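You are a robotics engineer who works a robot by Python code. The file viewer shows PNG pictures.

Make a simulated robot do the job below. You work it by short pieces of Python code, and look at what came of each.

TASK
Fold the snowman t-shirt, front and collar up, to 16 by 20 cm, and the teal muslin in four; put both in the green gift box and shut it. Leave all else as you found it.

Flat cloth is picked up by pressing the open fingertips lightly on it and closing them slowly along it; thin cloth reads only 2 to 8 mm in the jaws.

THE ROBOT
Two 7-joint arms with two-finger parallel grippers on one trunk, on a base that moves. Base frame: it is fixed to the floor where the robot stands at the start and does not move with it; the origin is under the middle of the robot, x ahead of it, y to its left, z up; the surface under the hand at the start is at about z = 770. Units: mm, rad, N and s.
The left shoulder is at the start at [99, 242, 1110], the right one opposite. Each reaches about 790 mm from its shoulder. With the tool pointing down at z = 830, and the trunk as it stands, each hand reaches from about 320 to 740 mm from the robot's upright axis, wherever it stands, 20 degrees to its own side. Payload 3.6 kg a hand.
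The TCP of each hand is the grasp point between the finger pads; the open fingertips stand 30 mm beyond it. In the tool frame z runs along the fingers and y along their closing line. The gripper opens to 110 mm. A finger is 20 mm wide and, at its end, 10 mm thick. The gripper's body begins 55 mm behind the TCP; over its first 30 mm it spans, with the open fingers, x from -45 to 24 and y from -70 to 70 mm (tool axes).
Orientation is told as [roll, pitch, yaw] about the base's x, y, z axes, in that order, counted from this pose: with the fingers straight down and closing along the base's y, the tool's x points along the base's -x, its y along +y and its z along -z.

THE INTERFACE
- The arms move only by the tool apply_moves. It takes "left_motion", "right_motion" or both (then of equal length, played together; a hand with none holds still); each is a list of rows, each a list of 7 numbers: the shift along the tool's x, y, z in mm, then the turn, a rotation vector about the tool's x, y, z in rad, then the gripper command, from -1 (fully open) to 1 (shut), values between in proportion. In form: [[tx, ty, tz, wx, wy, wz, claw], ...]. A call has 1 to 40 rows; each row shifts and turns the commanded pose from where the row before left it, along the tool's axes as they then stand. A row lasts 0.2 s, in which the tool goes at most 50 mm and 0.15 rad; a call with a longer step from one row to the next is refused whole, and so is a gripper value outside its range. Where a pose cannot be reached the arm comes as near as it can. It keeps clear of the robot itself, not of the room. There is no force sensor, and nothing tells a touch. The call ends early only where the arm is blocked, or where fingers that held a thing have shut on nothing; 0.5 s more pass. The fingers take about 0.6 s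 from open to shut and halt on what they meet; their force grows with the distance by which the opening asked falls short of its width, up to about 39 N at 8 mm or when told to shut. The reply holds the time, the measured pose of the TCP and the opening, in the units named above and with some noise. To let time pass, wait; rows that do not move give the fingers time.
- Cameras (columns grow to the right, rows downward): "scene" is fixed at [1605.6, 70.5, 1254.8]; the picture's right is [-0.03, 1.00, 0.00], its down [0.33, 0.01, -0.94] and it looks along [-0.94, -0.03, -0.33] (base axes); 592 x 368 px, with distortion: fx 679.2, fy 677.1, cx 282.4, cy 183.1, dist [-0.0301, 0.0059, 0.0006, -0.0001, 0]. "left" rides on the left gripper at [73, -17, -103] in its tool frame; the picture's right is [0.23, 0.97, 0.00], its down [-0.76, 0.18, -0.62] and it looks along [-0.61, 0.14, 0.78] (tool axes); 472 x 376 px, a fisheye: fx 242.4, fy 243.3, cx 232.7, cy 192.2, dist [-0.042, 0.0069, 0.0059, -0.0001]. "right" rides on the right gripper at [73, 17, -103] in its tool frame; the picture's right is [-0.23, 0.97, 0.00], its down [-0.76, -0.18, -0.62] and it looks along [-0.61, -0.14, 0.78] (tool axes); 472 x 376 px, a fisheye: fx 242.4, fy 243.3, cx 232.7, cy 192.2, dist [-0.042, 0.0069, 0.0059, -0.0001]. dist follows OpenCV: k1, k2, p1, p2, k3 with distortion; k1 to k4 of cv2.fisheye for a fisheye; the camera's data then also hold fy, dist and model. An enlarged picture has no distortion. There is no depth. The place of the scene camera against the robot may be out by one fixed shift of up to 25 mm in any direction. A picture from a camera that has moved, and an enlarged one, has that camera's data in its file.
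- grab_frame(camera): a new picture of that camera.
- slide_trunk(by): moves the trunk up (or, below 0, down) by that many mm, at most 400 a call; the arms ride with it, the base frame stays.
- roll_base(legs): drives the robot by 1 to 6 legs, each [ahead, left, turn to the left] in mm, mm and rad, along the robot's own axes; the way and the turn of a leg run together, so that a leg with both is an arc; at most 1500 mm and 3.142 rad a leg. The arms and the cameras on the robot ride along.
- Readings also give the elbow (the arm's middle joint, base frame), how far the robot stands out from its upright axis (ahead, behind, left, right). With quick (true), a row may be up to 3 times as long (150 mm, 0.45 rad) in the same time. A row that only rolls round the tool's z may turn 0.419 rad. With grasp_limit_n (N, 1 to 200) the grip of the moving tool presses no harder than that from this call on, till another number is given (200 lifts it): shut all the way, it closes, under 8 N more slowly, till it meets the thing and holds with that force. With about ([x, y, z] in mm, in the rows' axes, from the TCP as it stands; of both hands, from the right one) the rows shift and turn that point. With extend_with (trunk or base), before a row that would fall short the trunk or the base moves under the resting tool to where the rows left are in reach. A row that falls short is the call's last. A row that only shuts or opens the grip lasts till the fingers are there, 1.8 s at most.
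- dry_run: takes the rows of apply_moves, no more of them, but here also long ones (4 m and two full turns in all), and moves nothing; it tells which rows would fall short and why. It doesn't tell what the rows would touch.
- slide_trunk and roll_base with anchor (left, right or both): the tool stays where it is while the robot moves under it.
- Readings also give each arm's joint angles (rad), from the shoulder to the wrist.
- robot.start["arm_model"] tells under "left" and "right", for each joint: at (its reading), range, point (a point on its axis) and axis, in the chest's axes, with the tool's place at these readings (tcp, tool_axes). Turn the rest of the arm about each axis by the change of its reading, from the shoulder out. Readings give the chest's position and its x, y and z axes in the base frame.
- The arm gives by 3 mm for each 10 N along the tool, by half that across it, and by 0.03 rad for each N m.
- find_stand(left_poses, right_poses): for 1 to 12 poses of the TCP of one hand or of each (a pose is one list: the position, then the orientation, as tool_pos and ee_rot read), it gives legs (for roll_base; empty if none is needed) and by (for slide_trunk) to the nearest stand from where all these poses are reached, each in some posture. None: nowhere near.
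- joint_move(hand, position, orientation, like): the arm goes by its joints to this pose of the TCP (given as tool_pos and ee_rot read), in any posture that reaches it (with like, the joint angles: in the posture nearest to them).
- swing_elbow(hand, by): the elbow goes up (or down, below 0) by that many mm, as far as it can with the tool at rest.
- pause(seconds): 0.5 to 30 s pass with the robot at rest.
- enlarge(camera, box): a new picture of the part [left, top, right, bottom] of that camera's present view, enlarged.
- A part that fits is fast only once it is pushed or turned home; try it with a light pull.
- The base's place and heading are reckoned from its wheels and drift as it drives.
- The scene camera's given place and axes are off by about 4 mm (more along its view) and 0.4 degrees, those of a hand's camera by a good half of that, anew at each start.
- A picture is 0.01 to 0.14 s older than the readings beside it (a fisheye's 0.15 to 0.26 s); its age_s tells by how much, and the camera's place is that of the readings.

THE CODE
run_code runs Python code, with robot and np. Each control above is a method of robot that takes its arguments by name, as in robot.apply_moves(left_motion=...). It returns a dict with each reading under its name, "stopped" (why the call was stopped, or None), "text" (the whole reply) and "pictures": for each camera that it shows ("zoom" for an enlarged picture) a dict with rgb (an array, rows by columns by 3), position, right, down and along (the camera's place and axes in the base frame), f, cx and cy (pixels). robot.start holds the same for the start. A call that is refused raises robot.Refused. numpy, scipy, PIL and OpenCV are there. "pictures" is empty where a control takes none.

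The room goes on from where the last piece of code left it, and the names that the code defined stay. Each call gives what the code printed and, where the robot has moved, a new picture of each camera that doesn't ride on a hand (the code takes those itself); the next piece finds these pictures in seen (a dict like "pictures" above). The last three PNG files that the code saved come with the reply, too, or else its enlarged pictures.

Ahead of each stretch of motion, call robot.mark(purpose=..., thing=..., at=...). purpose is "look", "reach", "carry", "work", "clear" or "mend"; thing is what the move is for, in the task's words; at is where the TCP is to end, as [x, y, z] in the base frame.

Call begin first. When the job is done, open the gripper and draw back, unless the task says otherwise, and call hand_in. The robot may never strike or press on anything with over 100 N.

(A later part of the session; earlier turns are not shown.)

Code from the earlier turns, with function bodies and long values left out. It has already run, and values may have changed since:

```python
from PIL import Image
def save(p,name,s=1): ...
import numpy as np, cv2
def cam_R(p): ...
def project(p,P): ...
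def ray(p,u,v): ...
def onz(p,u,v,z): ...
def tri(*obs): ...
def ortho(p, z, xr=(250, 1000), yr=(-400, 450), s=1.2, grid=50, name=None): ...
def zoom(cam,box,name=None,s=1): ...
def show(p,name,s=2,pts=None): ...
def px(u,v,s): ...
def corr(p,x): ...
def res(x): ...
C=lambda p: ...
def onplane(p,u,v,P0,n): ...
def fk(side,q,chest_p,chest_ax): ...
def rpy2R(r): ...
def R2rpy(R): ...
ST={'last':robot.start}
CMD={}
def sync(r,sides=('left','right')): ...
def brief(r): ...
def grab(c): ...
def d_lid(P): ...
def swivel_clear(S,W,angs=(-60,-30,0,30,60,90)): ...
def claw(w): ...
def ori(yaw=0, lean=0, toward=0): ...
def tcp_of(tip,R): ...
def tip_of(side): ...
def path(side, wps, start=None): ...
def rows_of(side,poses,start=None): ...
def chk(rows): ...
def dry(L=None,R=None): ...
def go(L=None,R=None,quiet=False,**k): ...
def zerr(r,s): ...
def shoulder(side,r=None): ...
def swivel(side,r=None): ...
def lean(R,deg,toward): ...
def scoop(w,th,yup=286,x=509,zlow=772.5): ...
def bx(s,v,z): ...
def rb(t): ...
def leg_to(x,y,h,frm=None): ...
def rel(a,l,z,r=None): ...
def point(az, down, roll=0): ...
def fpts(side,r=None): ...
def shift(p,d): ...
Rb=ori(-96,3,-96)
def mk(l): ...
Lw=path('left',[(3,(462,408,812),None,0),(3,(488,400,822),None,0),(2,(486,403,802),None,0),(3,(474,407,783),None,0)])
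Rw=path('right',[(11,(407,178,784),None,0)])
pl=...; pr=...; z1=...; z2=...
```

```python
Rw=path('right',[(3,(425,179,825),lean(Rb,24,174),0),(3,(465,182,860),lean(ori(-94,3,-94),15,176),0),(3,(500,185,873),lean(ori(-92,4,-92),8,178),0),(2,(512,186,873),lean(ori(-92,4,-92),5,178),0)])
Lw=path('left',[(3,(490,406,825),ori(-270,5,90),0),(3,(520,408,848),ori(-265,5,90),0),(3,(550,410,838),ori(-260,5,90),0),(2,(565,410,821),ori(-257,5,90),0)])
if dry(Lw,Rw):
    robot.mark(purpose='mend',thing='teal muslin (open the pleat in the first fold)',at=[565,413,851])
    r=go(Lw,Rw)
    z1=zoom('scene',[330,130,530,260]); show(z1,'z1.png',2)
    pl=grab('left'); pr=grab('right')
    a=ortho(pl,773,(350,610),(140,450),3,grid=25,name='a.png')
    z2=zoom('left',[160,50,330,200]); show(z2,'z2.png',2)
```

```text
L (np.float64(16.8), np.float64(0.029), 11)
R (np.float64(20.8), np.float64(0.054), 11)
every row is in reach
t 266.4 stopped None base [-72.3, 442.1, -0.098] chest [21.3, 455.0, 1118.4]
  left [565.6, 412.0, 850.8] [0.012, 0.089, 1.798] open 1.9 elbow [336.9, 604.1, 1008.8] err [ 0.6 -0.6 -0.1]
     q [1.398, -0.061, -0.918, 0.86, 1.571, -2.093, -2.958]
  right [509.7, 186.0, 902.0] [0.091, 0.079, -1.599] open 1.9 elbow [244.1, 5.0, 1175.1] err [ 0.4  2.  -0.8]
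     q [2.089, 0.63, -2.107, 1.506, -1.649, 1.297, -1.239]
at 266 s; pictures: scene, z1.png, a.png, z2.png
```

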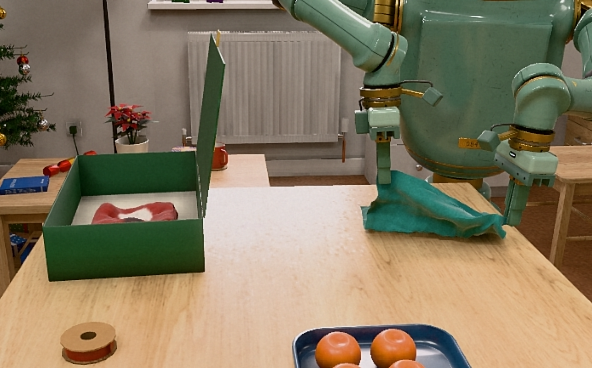

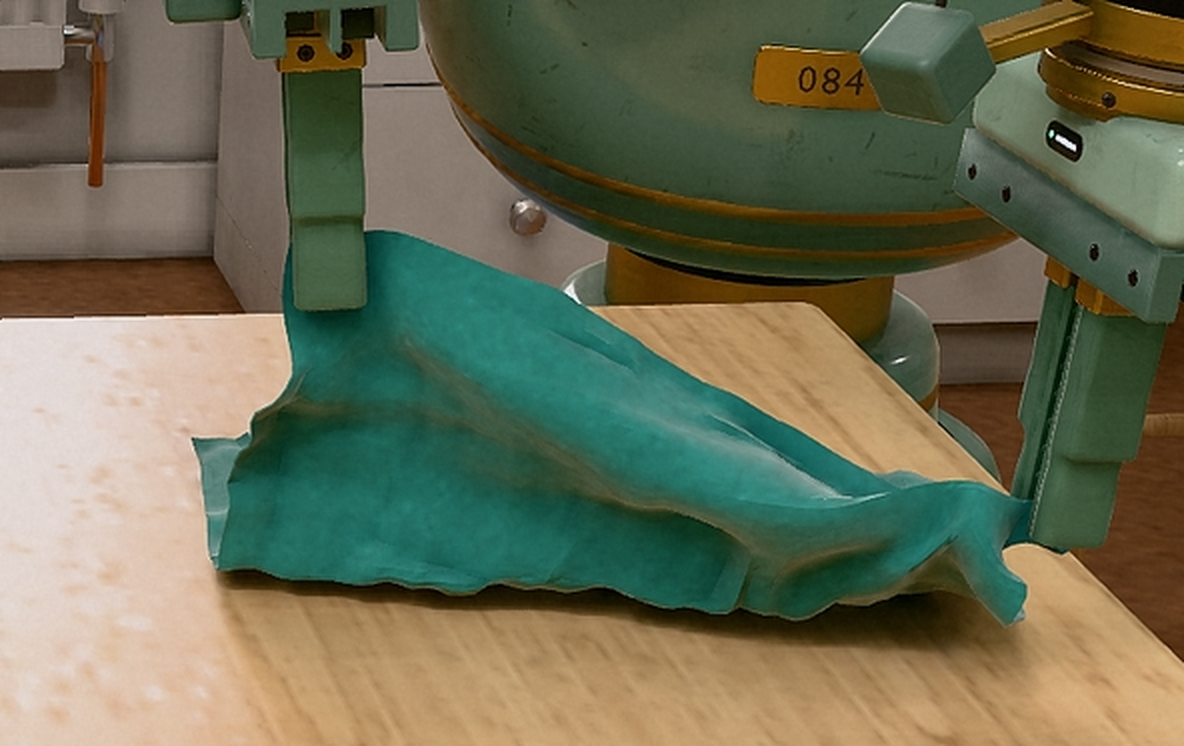

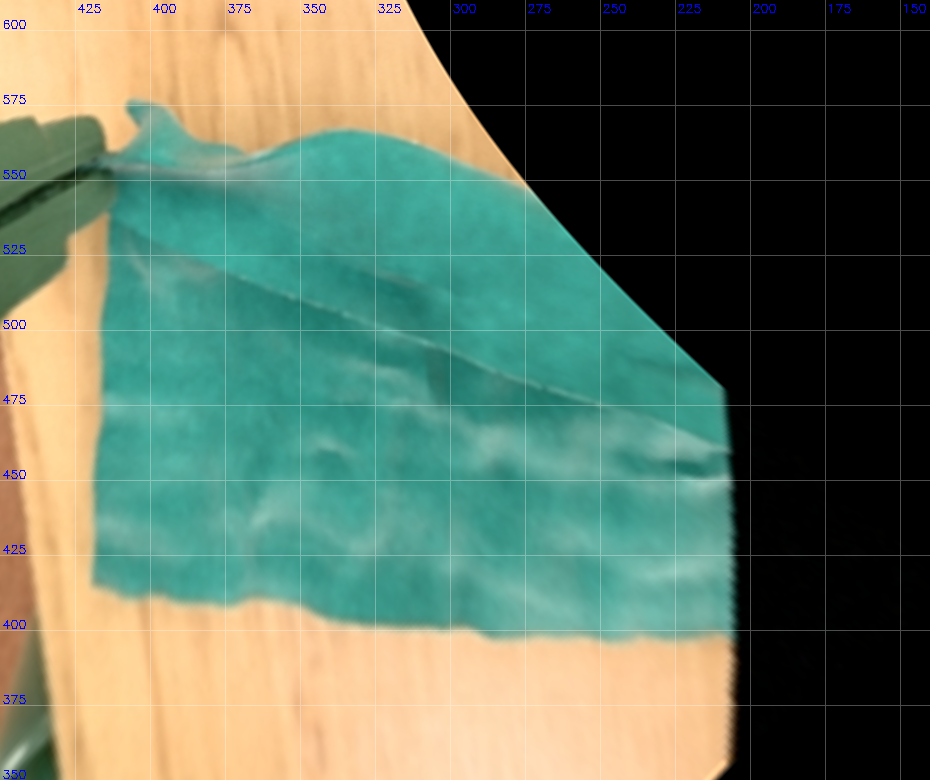

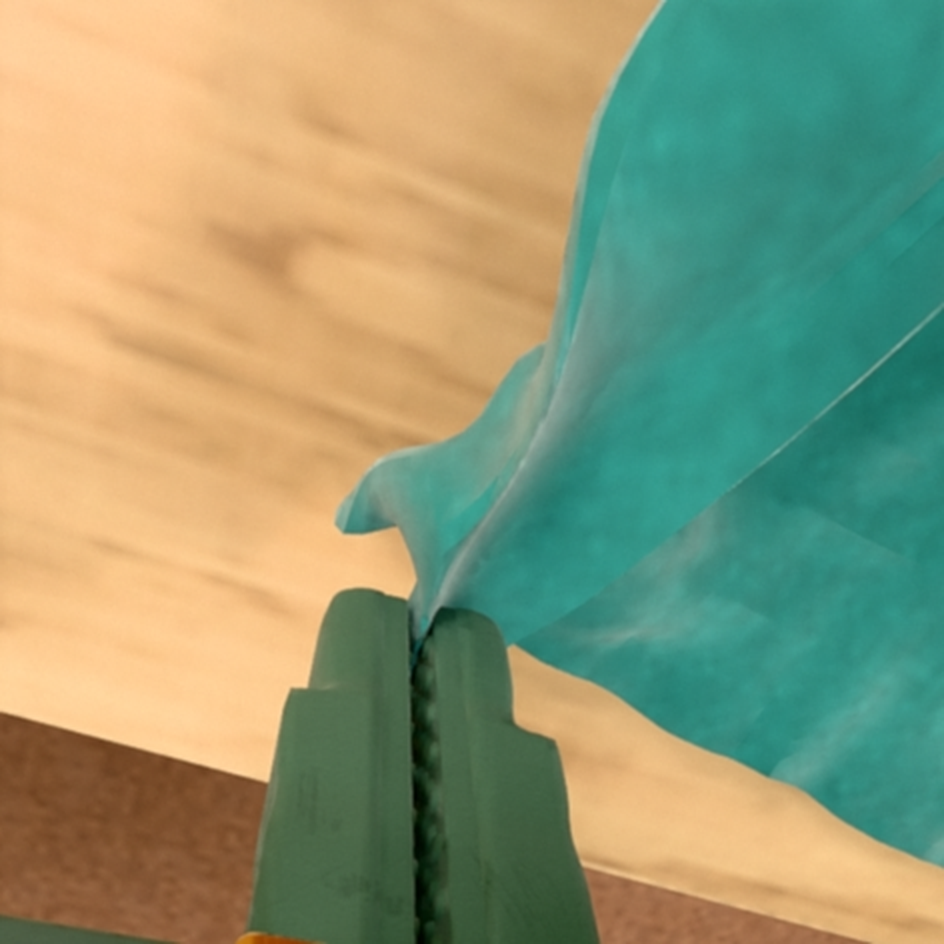

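```python
Rw=path('right',[(3,(482,183,862),lean(ori(-94,3,-94),13,176),0),(3,(447,180,841),lean(Rb,20,174),0),(3,(421,179,814),lean(Rb,25,174),0),(3,(407,178,785),lean(Rb,28,174),0)])
Lw=path('left',[(3,(543,409,816),ori(-262,5,90),0),(3,(516,407,812),ori(-267,5,90),0),(3,(494,407,803),ori(-271,4,88),0),(3,(478,407,790),ori(-274,4,86),0)])
if dry(Lw,Rw):
    robot.mark(purpose='work',thing='teal muslin (first fold)',at=[478,409,820])
    r=go(Lw,Rw)
    z1=zoom('scene',[330,130,530,260]); show(z1,'z1.png',2)
    pl=grab('left'); pr=grab('right')
    a=ortho(pl,773,(350,580),(140,450),3,grid=25); b=ortho(pr,773,(350,580),(140,450),3,grid=25)
    Image.fromarray(np.where(a.sum(2,keepdims=True)>330,a,np.maximum(a,b))).save('a.png')
    z2=zoom('left',[160,50,330,200]); show(z2,'z2.png',2)
```

```text
L (np.float64(9.5), np.float64(0.029), 12)
R (np.float64(15.5), np.float64(0.049), 12)
every row is in reach
t 269.3 stopped None base [-72.3, 442.1, -0.098] chest [21.6, 454.9, 1117.7]
  left [478.8, 408.8, 819.7] [-0.003, 0.072, 1.506] open 1.9 elbow [318.9, 647.1, 951.9] err [ 0.7 -0.3 -0.2]
     q [1.211, 0.075, -1.019, 1.349, 1.688, -2.248, -2.864]
  right [393.3, 180.1, 810.7] [0.487, 0.054, -1.644] open 1.9 elbow [182.0, -63.0, 1122.3] err [ 0.5  2.2 -0.8]
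     q [1.937, 0.935, -2.264, 2.217, -2.751, 1.101, -0.229]
at 269 s; pictures: scene, z1.png, a.png, z2.png
```

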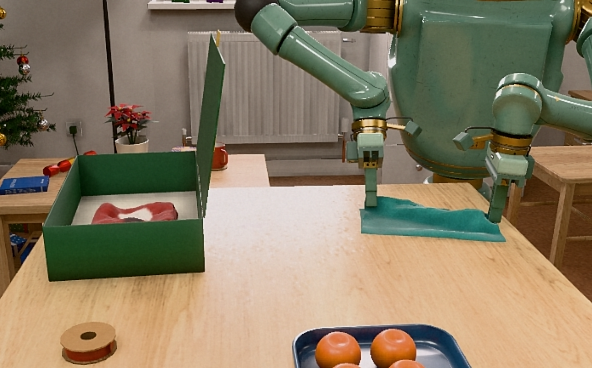

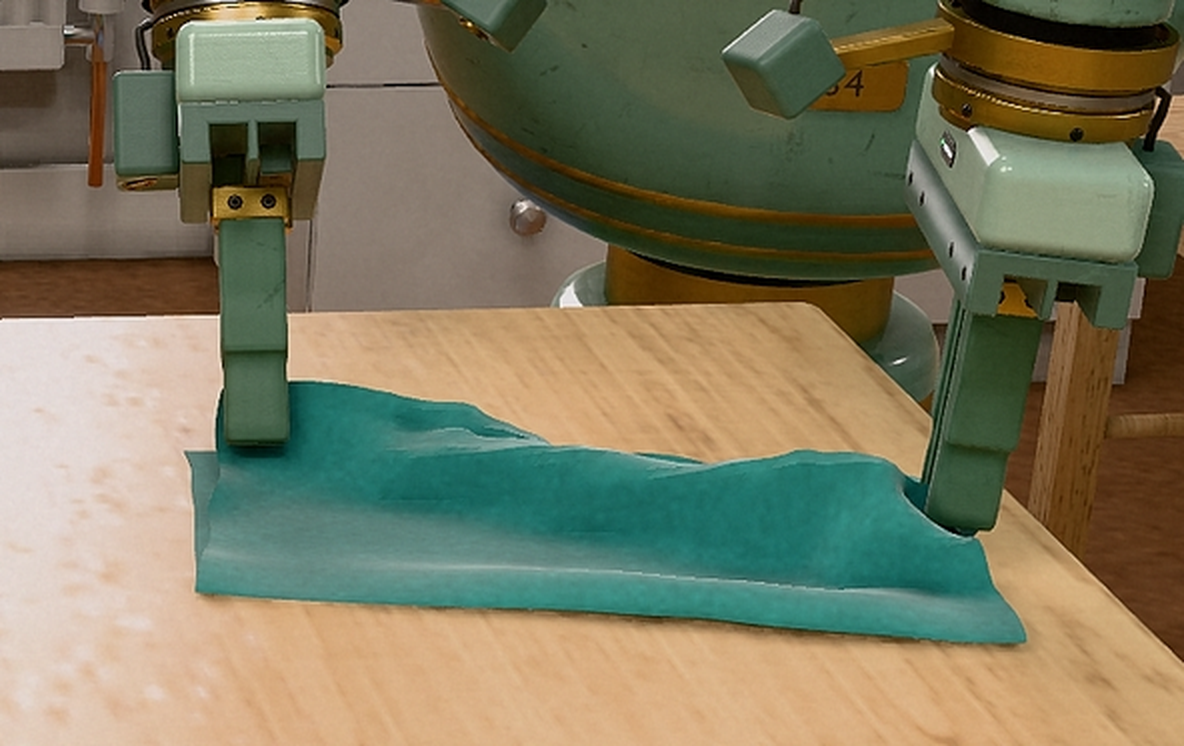

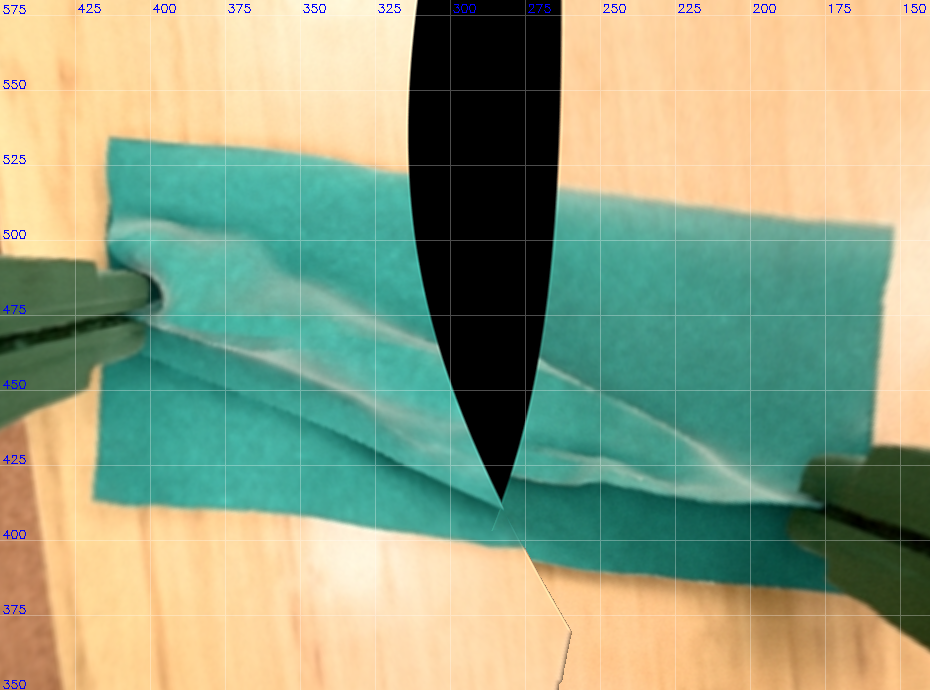

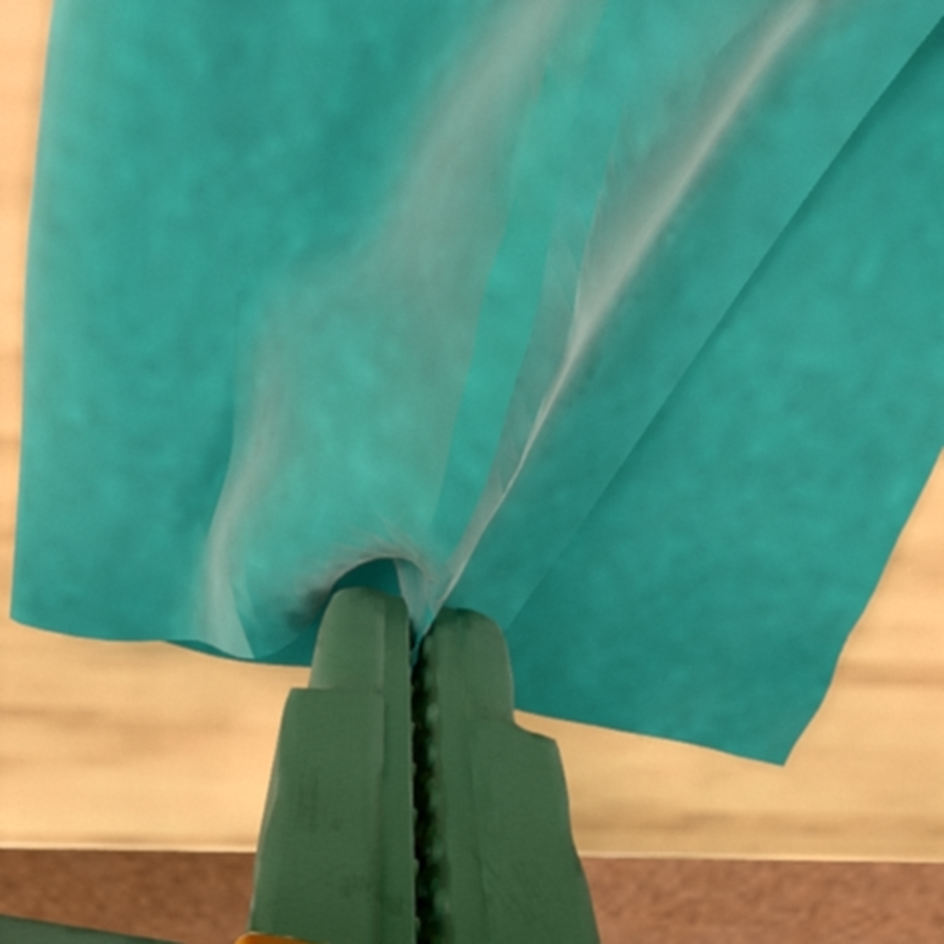

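```python
Lb2=ori(-275,2,85)
Lw=path('left',[(4,(452,411,782),Lb2,0),(1,(450,411,781),None,0),(3,(440,411,781),None,30),(1,(438,411,782),None,34),(4,(440,413,835),None,44)])
Rw=path('right',[(4,(406,175,785),None,0),(1,None,None,0),(3,(406,175,786),None,18),(2,(399,175,803),lean(Rb,24,174),20),(3,(392,175,840),lean(Rb,14,174),30)])
if dry(Lw,Rw):
    robot.mark(purpose='clear',thing='teal muslin',at=[440,414,865])
    r=go(Lw,Rw)
    z1=zoom('scene',[330,130,530,260]); show(z1,'z1.png',2)
    pl=grab('left'); pr=grab('right')
    a=ortho(pl,773,(350,580),(140,450),3,grid=25,name='a.png'); b=ortho(pr,773,(350,580),(140,450),3,grid=25,name='b.png')
```

```text
L (np.float64(21.0), np.float64(0.01), 13)
R (np.float64(14.4), np.float64(0.058), 13)
every row is in reach
t 273.0 stopped None base [-72.3, 442.1, -0.098] chest [21.4, 455.0, 1117.9]
  left [441.0, 413.4, 864.7] [-0.002, 0.04, 1.487] open 44.3 elbow [334.1, 665.1, 978.0] err [ 0.9 -0.6 -0.3]
     q [1.312, 0.143, -1.119, 1.559, 1.96, -2.389, -2.578]
  right [385.6, 176.2, 868.6] [0.244, 0.063, -1.658] open 29.7 elbow [171.0, -65.0, 1163.9] err [ 1.   2.  -0.5]
     q [2.15, 0.955, -2.222, 2.175, -2.161, 1.171, -0.62]
at 273 s; pictures: scene, z1.png, a.png, b.png
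```

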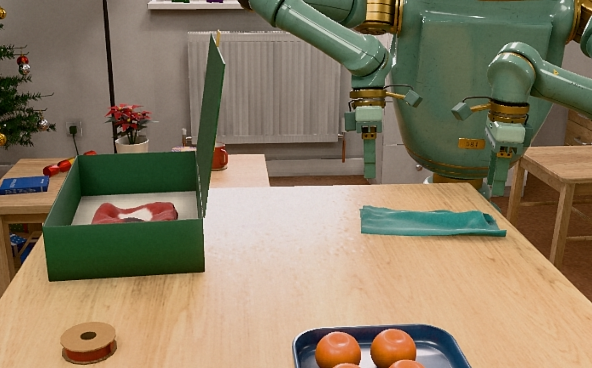

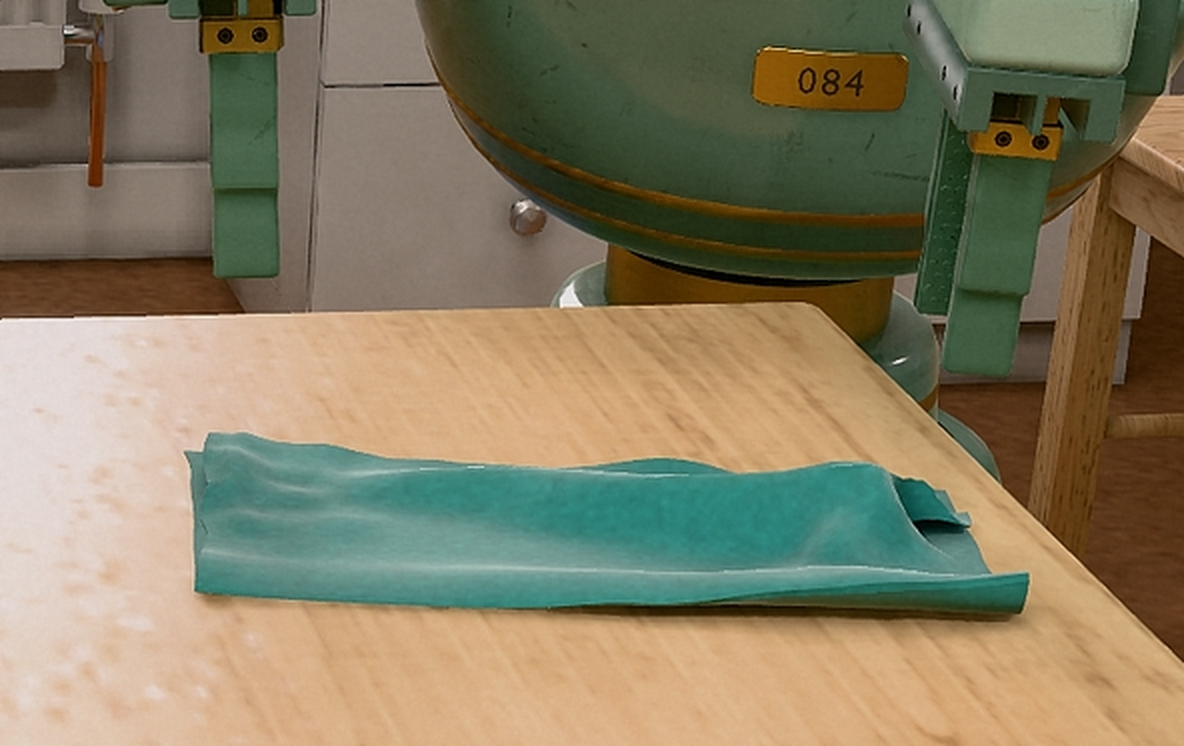

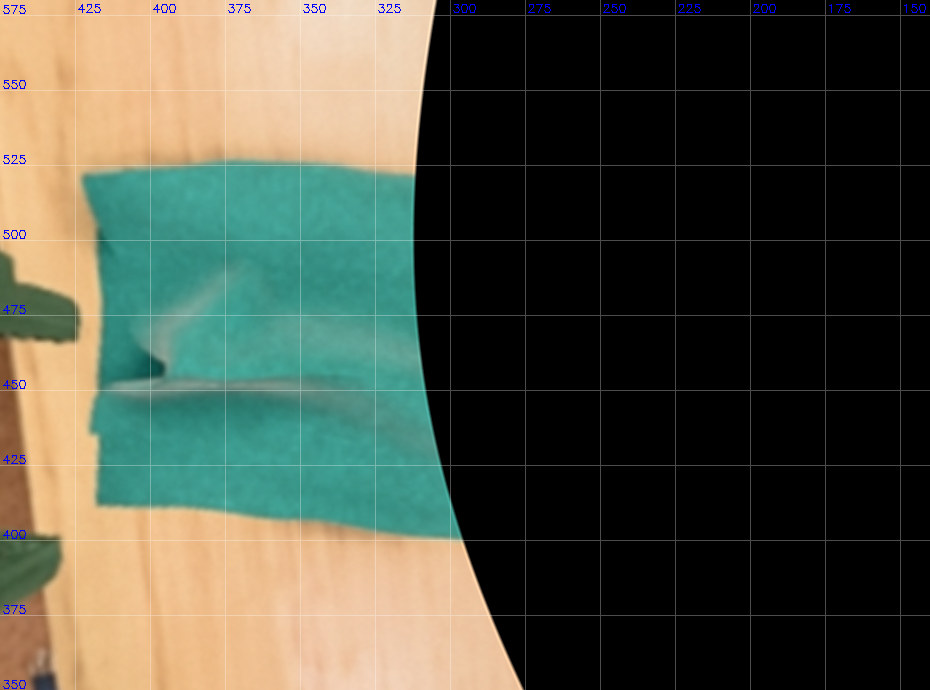

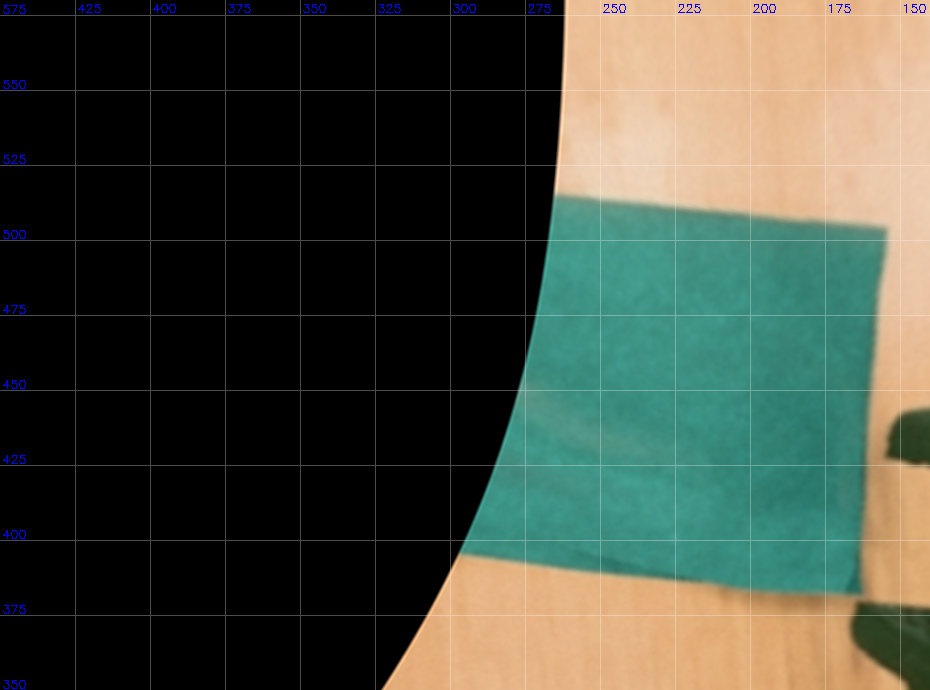

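```python
z1=zoom('scene',[430,190,520,250]); show(z1,'z1.png',2)
z2=zoom('left',[130,0,330,180]); show(z2,'z2.png',2)
ortho(z2,775,(390,550),(300,440),6,grid=10,name='a.png');
```

```text
at 273 s; pictures: z1.png, z2.png, a.png
```

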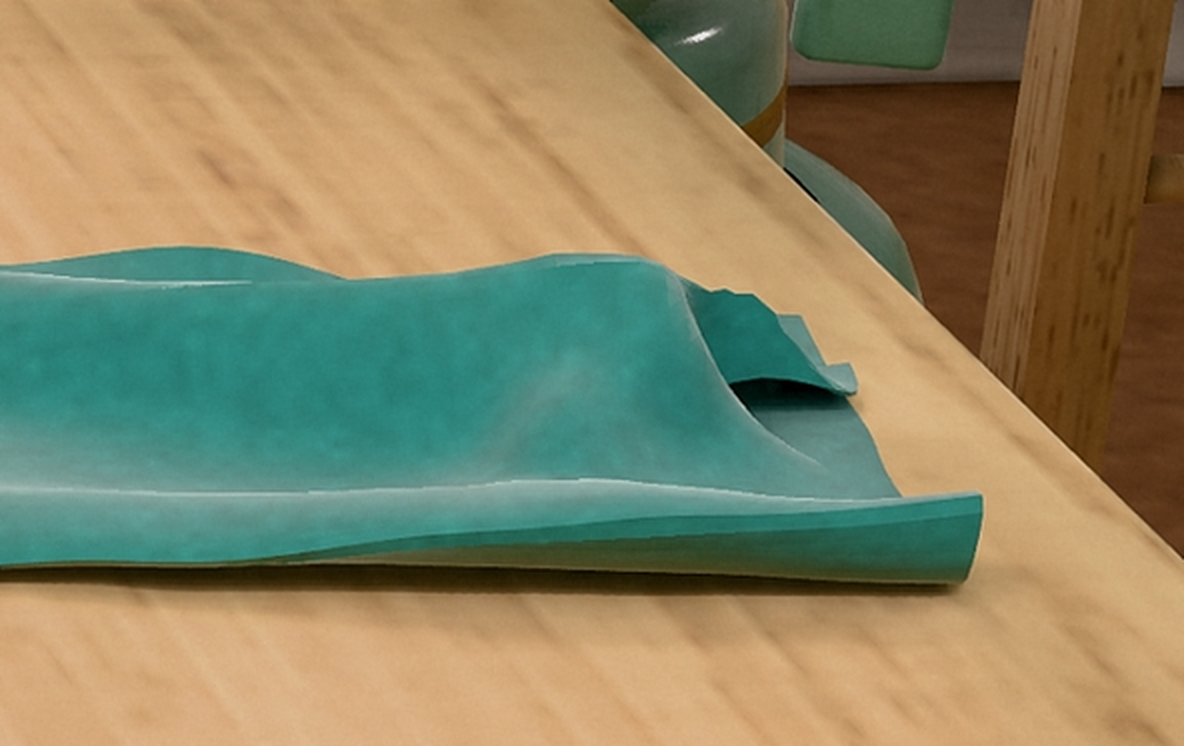

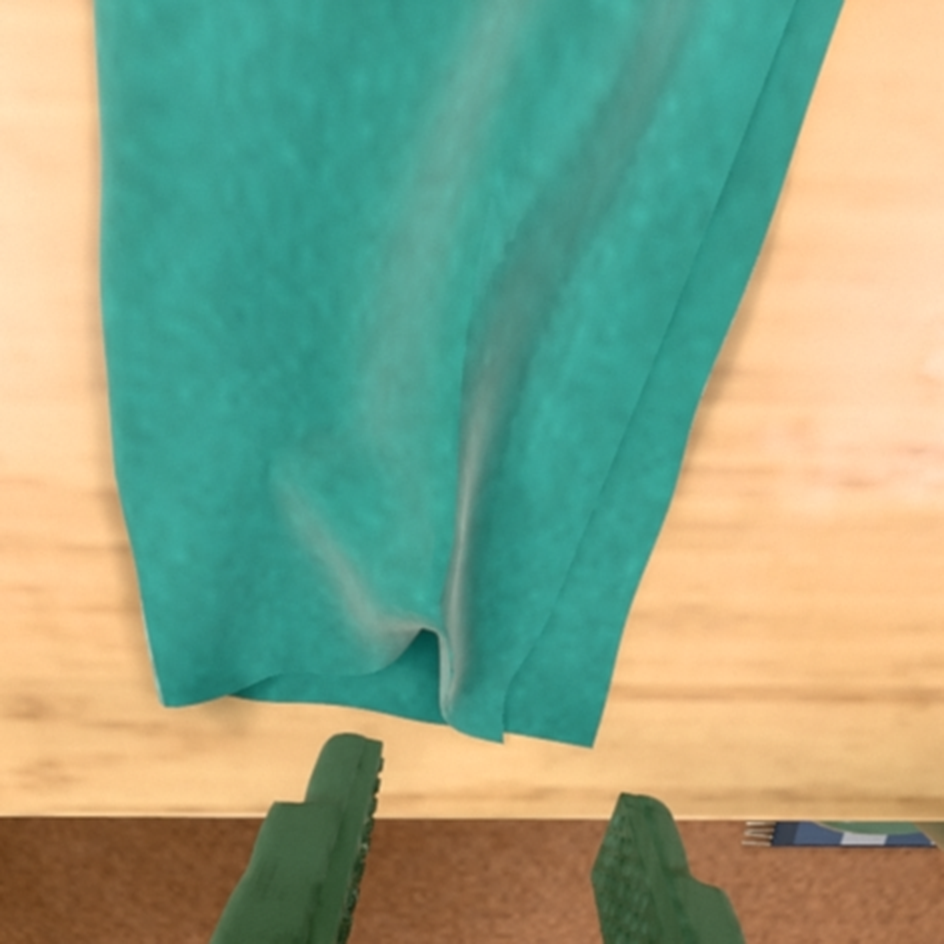

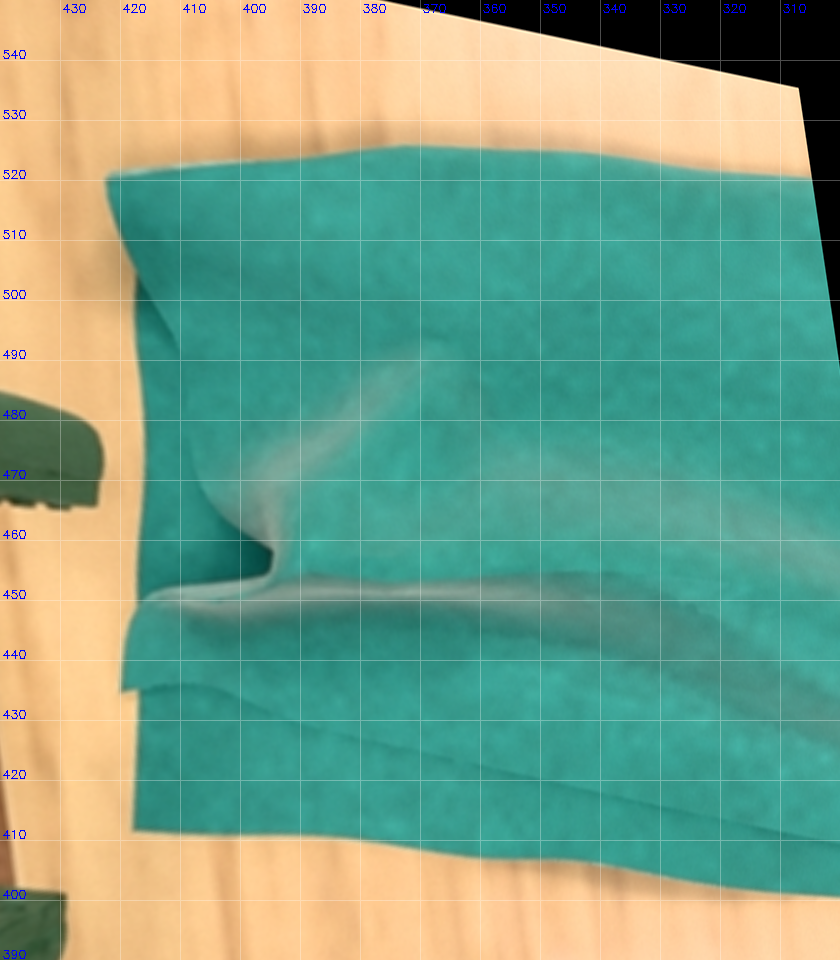

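```python
Lb3=ori(-276,0,0)
Lw=path('left',[(3,(465,392,806),Lb3,54),(3,(468.5,389,778),None,54),(2,(468.5,389,772.2),None,54),(1,None,None,54),(6,(461.5,389.7,772.2),None,79),(1,None,None,79),(1,(461.5,390,780),None,79),(3,(459,396,825),None,79)])
if dry(Lw):
    robot.mark(purpose='work',thing='teal muslin (smooth the ruck)',at=[461,390,802])
    r=go(Lw)
    z1=zoom('scene',[330,130,530,260]); show(z1,'z1.png',2)
    z2=zoom('left',[130,0,330,180]); show(z2,'z2.png',2)
    ortho(z2,775,(390,550),(300,440),6,grid=10,name='a.png');
```

```text
L (np.float64(18.8), np.float64(0.013), 20)
every row is in reach
t 277.6 stopped None base [-72.3, 442.1, -0.098] chest [21.3, 455.0, 1118.2]
  left [460.2, 395.2, 855.2] [0.0, 0.0, 1.471] open 79.4 elbow [329.9, 634.2, 976.8] err [ 1.2 -0.8  0.2]
     q [1.307, 0.04, -1.094, 1.382, 1.88, -2.407, -2.672]
  right [385.7, 176.1, 868.5] [0.244, 0.063, -1.658] open 29.7 elbow [171.0, -65.0, 1163.9] err [ 1.1  1.9 -0.6]
     q [2.149, 0.955, -2.224, 2.175, -2.161, 1.171, -0.62]
at 278 s; pictures: scene, z1.png, z2.png, a.png
```

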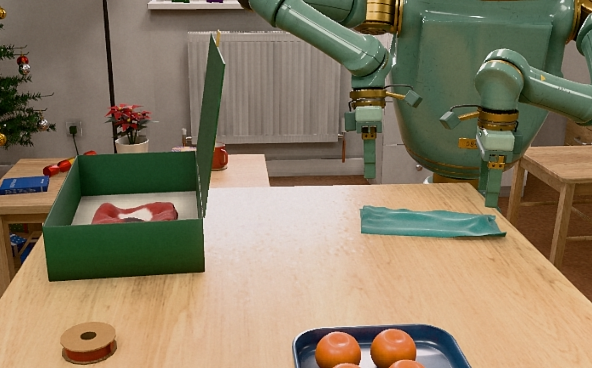

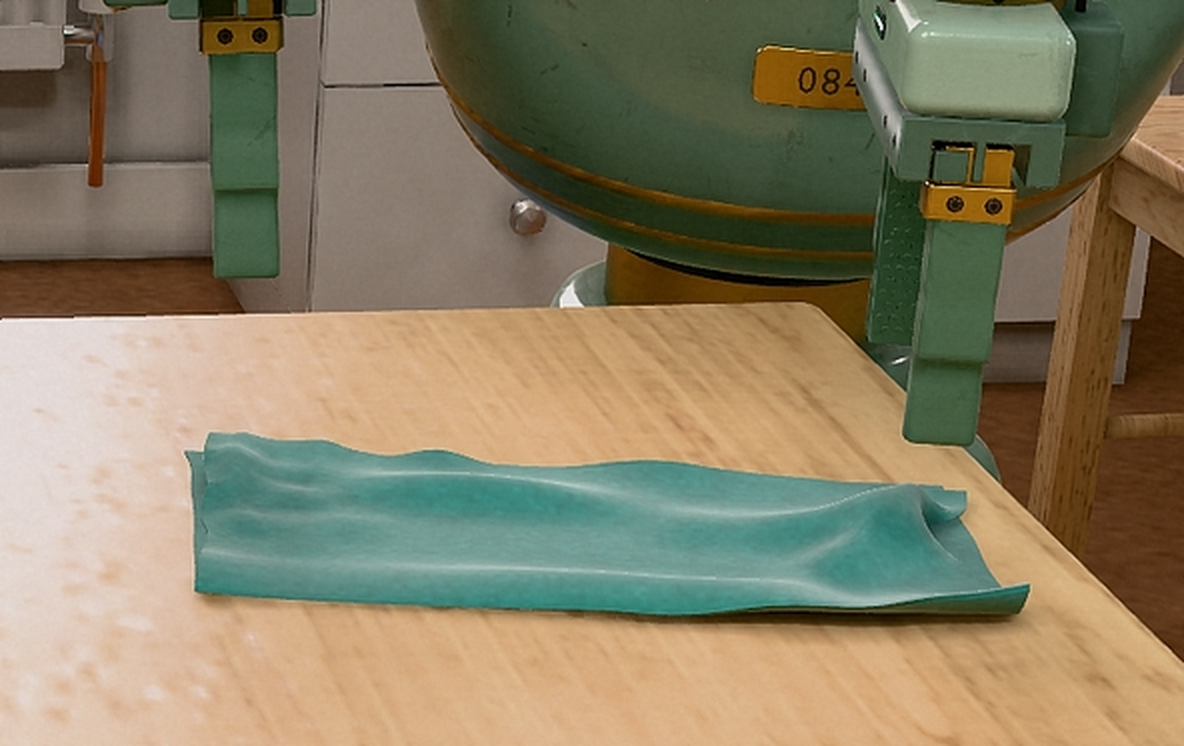

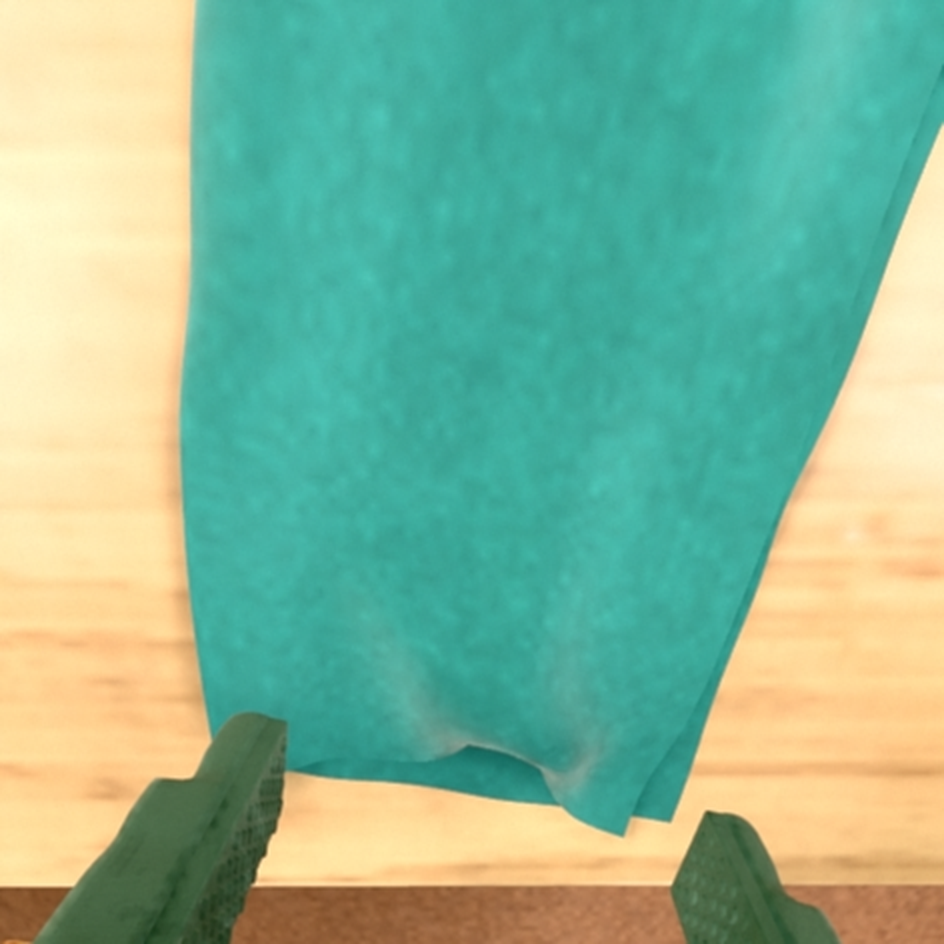

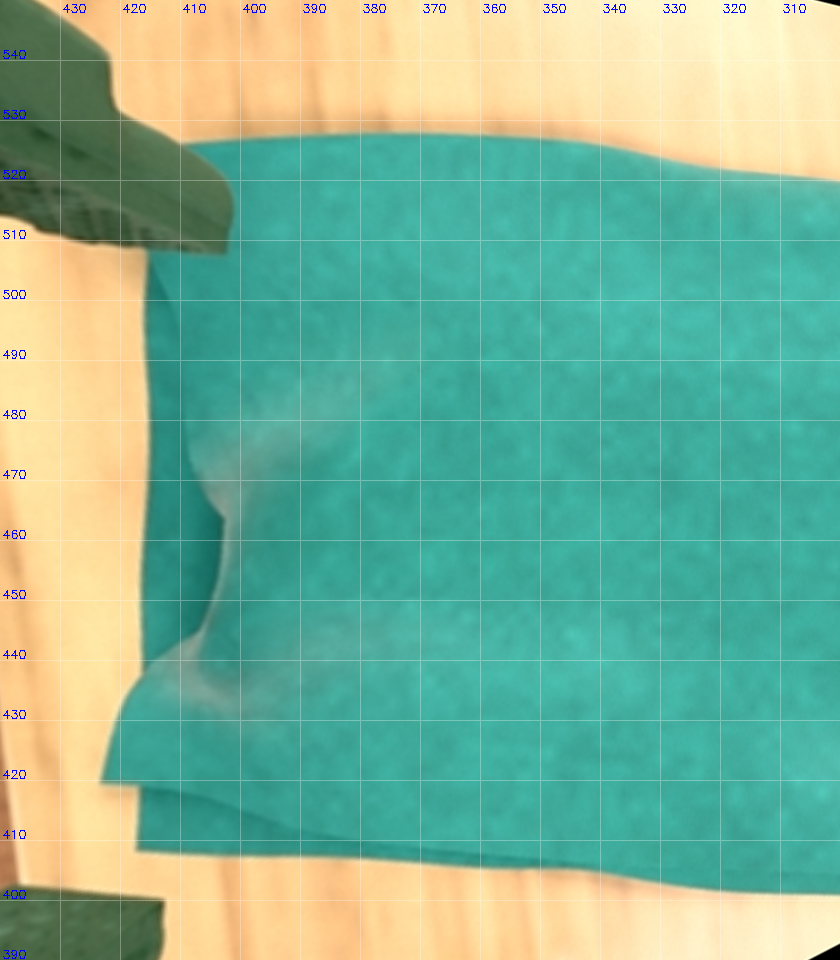

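```python
print(rel(380,200,950), rel(249,-402,1010))
RM=ori(-186.6,0,0)
Lw=path('left',[(5,(425,480,895),ori(-268,0,0),60),(8,(330,600,950),ori(-255,12,100),0)])
Rw=path('right',[(5,(405,205,868),lean(ori(-131,2,-96),9,174),46),(8,(459,286,862),RM,66)])
if dry(Lw,Rw):
    robot.mark(purpose='reach',thing='teal muslin (middle, second fold)',at=[459,286,892])
    r=go(Lw,Rw); print(swivel('right'))
    pr=grab('right'); show(pr,'r.png',2)
    ortho(pr,773.5,(360,560),(130,450),3.5,grid=10,name='a.png');
```

```text
[325.44534194 603.9599486  950.        ] [ 136.17228824   17.66590024 1010.        ]
L (np.float64(24.5), np.float64(0.039), 13)
R (np.float64(15.7), np.float64(0.124), 13)
every row is in reach
t 281.6 stopped None base [-72.3, 442.1, -0.098] chest [21.5, 455.5, 1117.1]
  left [328.8, 605.0, 979.1] [0.015, 0.211, 1.836] open 0.0 elbow [273.1, 890.0, 1058.2] err [-0.1 -1.1 -0.2]
     q [1.457, 0.929, -0.944, 2.421, 2.428, -2.196, -2.136]
  right [459.3, 287.3, 892.3] [-0.009, 0.0, 3.028] open 66.7 elbow [275.1, 44.1, 1153.1] err [0.3 1.3 0.3]
     q [1.977, 0.489, -1.911, 1.655, -1.866, 1.518, 0.691]
(16, 174)
at 282 s; pictures: scene, r.png, a.png
```

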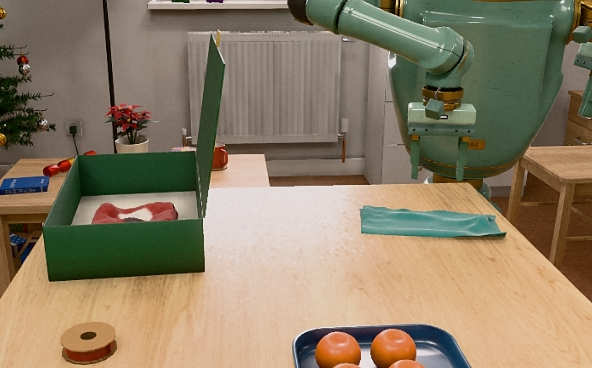

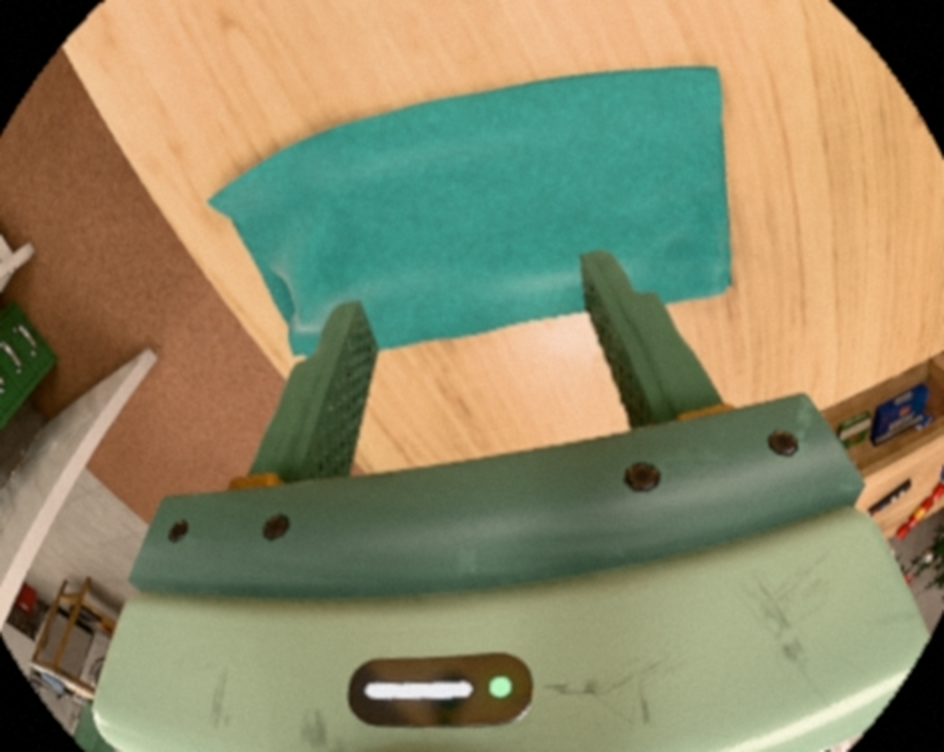

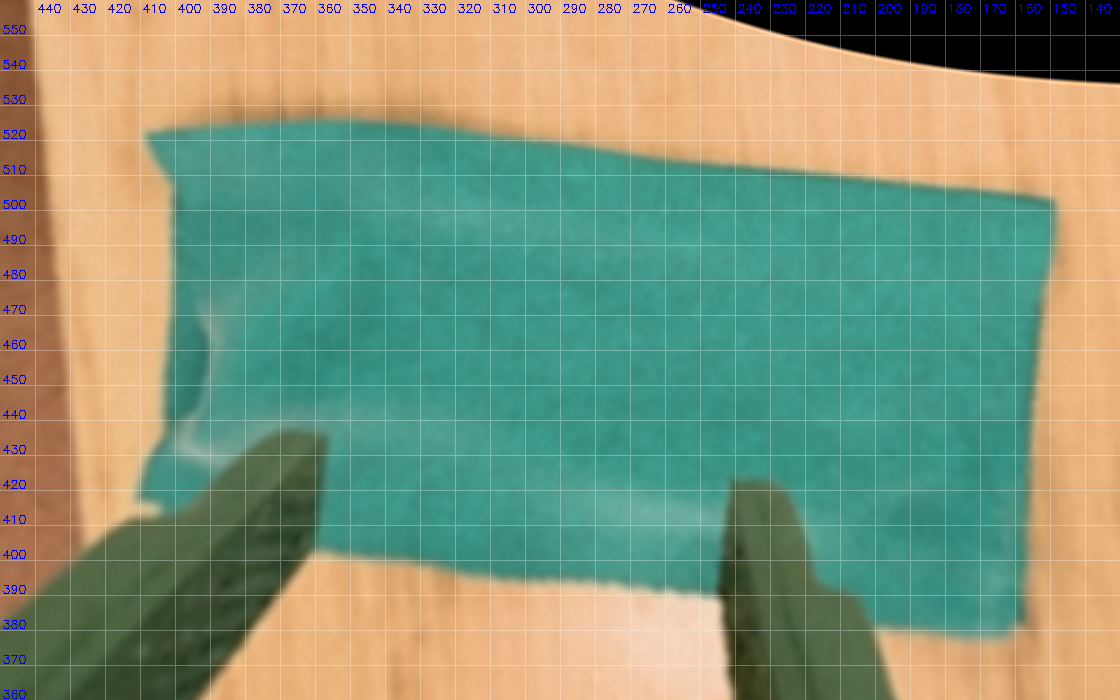

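```python
z1=zoom('scene',[345,150,520,250]); show(z1,'z1.png',2)
p,R,g=CMD['right']; tp=np.array(ST['last']['right_tool_pos'])+30*R[:,2]
pts=[tp+R[:,1]*s*33.35+R[:,0]*t for s in(-1,1) for t in (-10,10)]
z3=zoom('right',[140,100,340,220]); show(z3,'z3.png',2,pts)
print(z1['rgb'].shape)
```

```text
(373, 592, 3)
at 282 s; pictures: z1.png, z3.png
```

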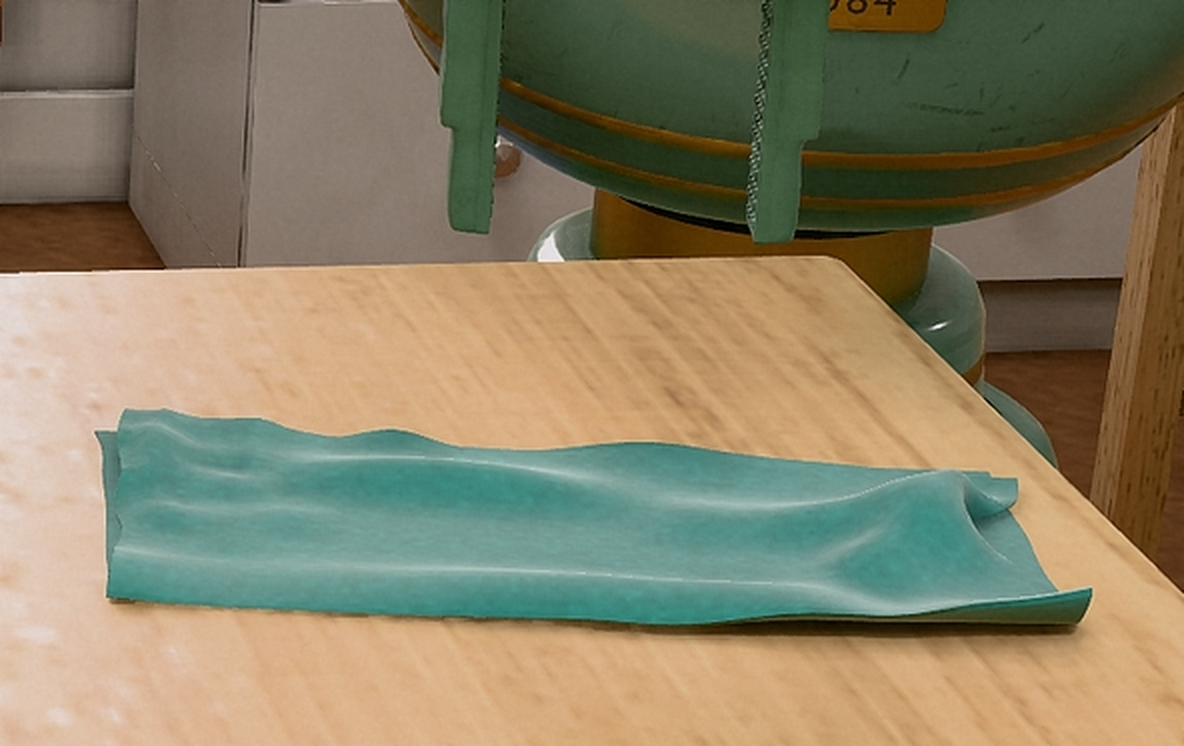

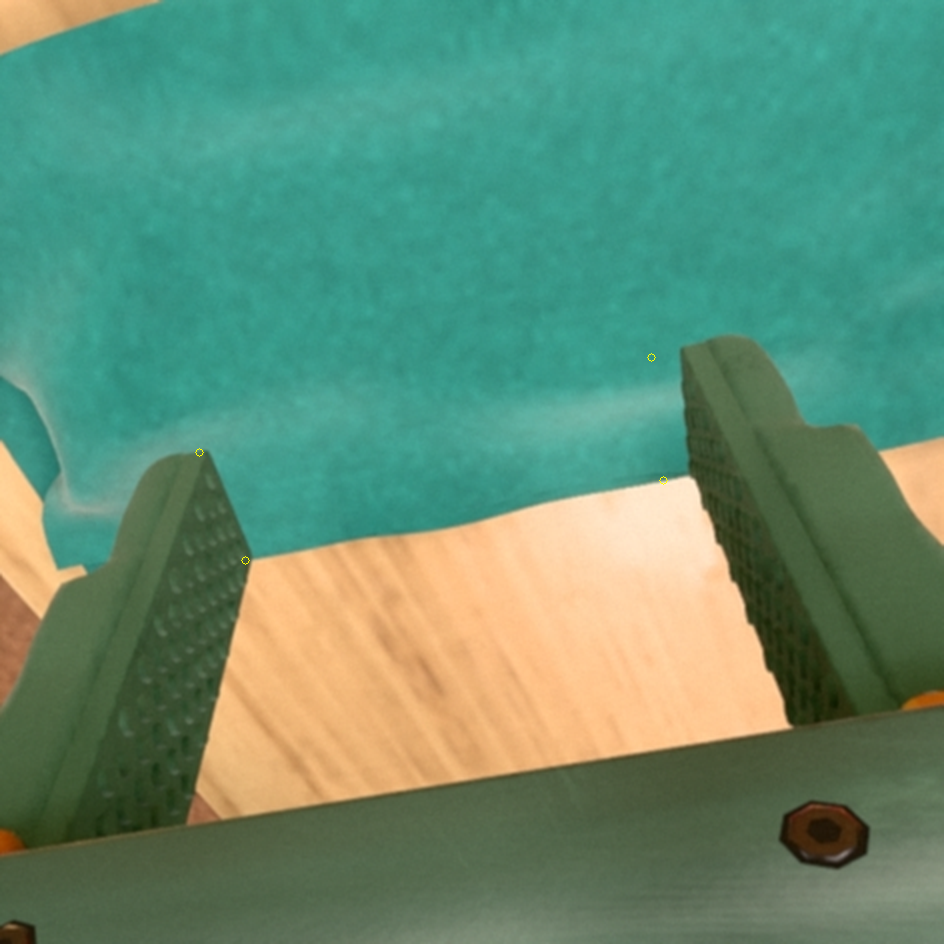

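```python
zc=C(z1); ex=np.array([1.,0,0])
f1=onplane(zc,*px(488,232,2),np.array([465,0,0.]),ex); f2=onplane(zc,*px(756,241,2),np.array([473,0,0.]),ex)
print(f1.round(1),f2.round(1),'mid',(f1[1]+f2[1])/2, 'told front mid', tp[1]-1.1)
e1=onplane(zc,*px(106,515,2),np.array([443,0,0.]),ex); e1t=onplane(zc,*px(120,505,2),np.array([443,0,0.]),ex); e2=onplane(zc,*px(1033,548,2),np.array([468,0,0.]),ex)
print(e1.round(1),e1t.round(1),e2.round(1),(e1[1]+e2[1])/2)
```

```text
[465.  261.2 859.4] [473. 330. 861.] mid 295.6202577766228 told front mid 286.2
[443.  165.9 767. ] [443.  169.6 770. ] [468.  413.1 773.1] 289.5131897462187
at 282 s; pictures: none, as the robot has not moved
```

```python
Rw=path('right',[(4,(457,280,790),RM,62),(2,(457,280,776),None,62),(2,(457,280,772.0),None,62),(1,None,None,62),(9,None,None,8),(2,(457,280,773),None,0),(2,None,None,0)])
if dry(None,Rw):
    robot.mark(purpose='reach',thing='teal muslin (middle, second fold)',at=[457,280,802])
    r=go(None,Rw)
    z1=zoom('scene',[345,150,520,250]); show(z1,'z1.png',2)
    pr=grab('right'); show(pr,'r.png',2)
```

```text
R (np.float64(23.8), np.float64(0.0), 22)
every row is in reach
t 292.8 stopped None base [-72.3, 442.1, -0.098] chest [21.0, 455.7, 1117.1]
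  left [328.4, 605.3, 979.3] [0.014, 0.213, 1.838] open 0.0 elbow [273.1, 890.0, 1058.2] err [-0.5 -0.8 -0. ]
     q [1.457, 0.929, -0.944, 2.421, 2.428, -2.196, -2.136]
  right [457.3, 282.3, 805.5] [-0.007, 0.002, 3.035] open 7.6 elbow [281.1, 49.9, 1102.1] err [0.3 2.3 2.5]
     q [1.805, 0.464, -1.957, 1.593, -1.957, 1.372, 0.745]
at 293 s; pictures: scene, z1.png, r.png
```

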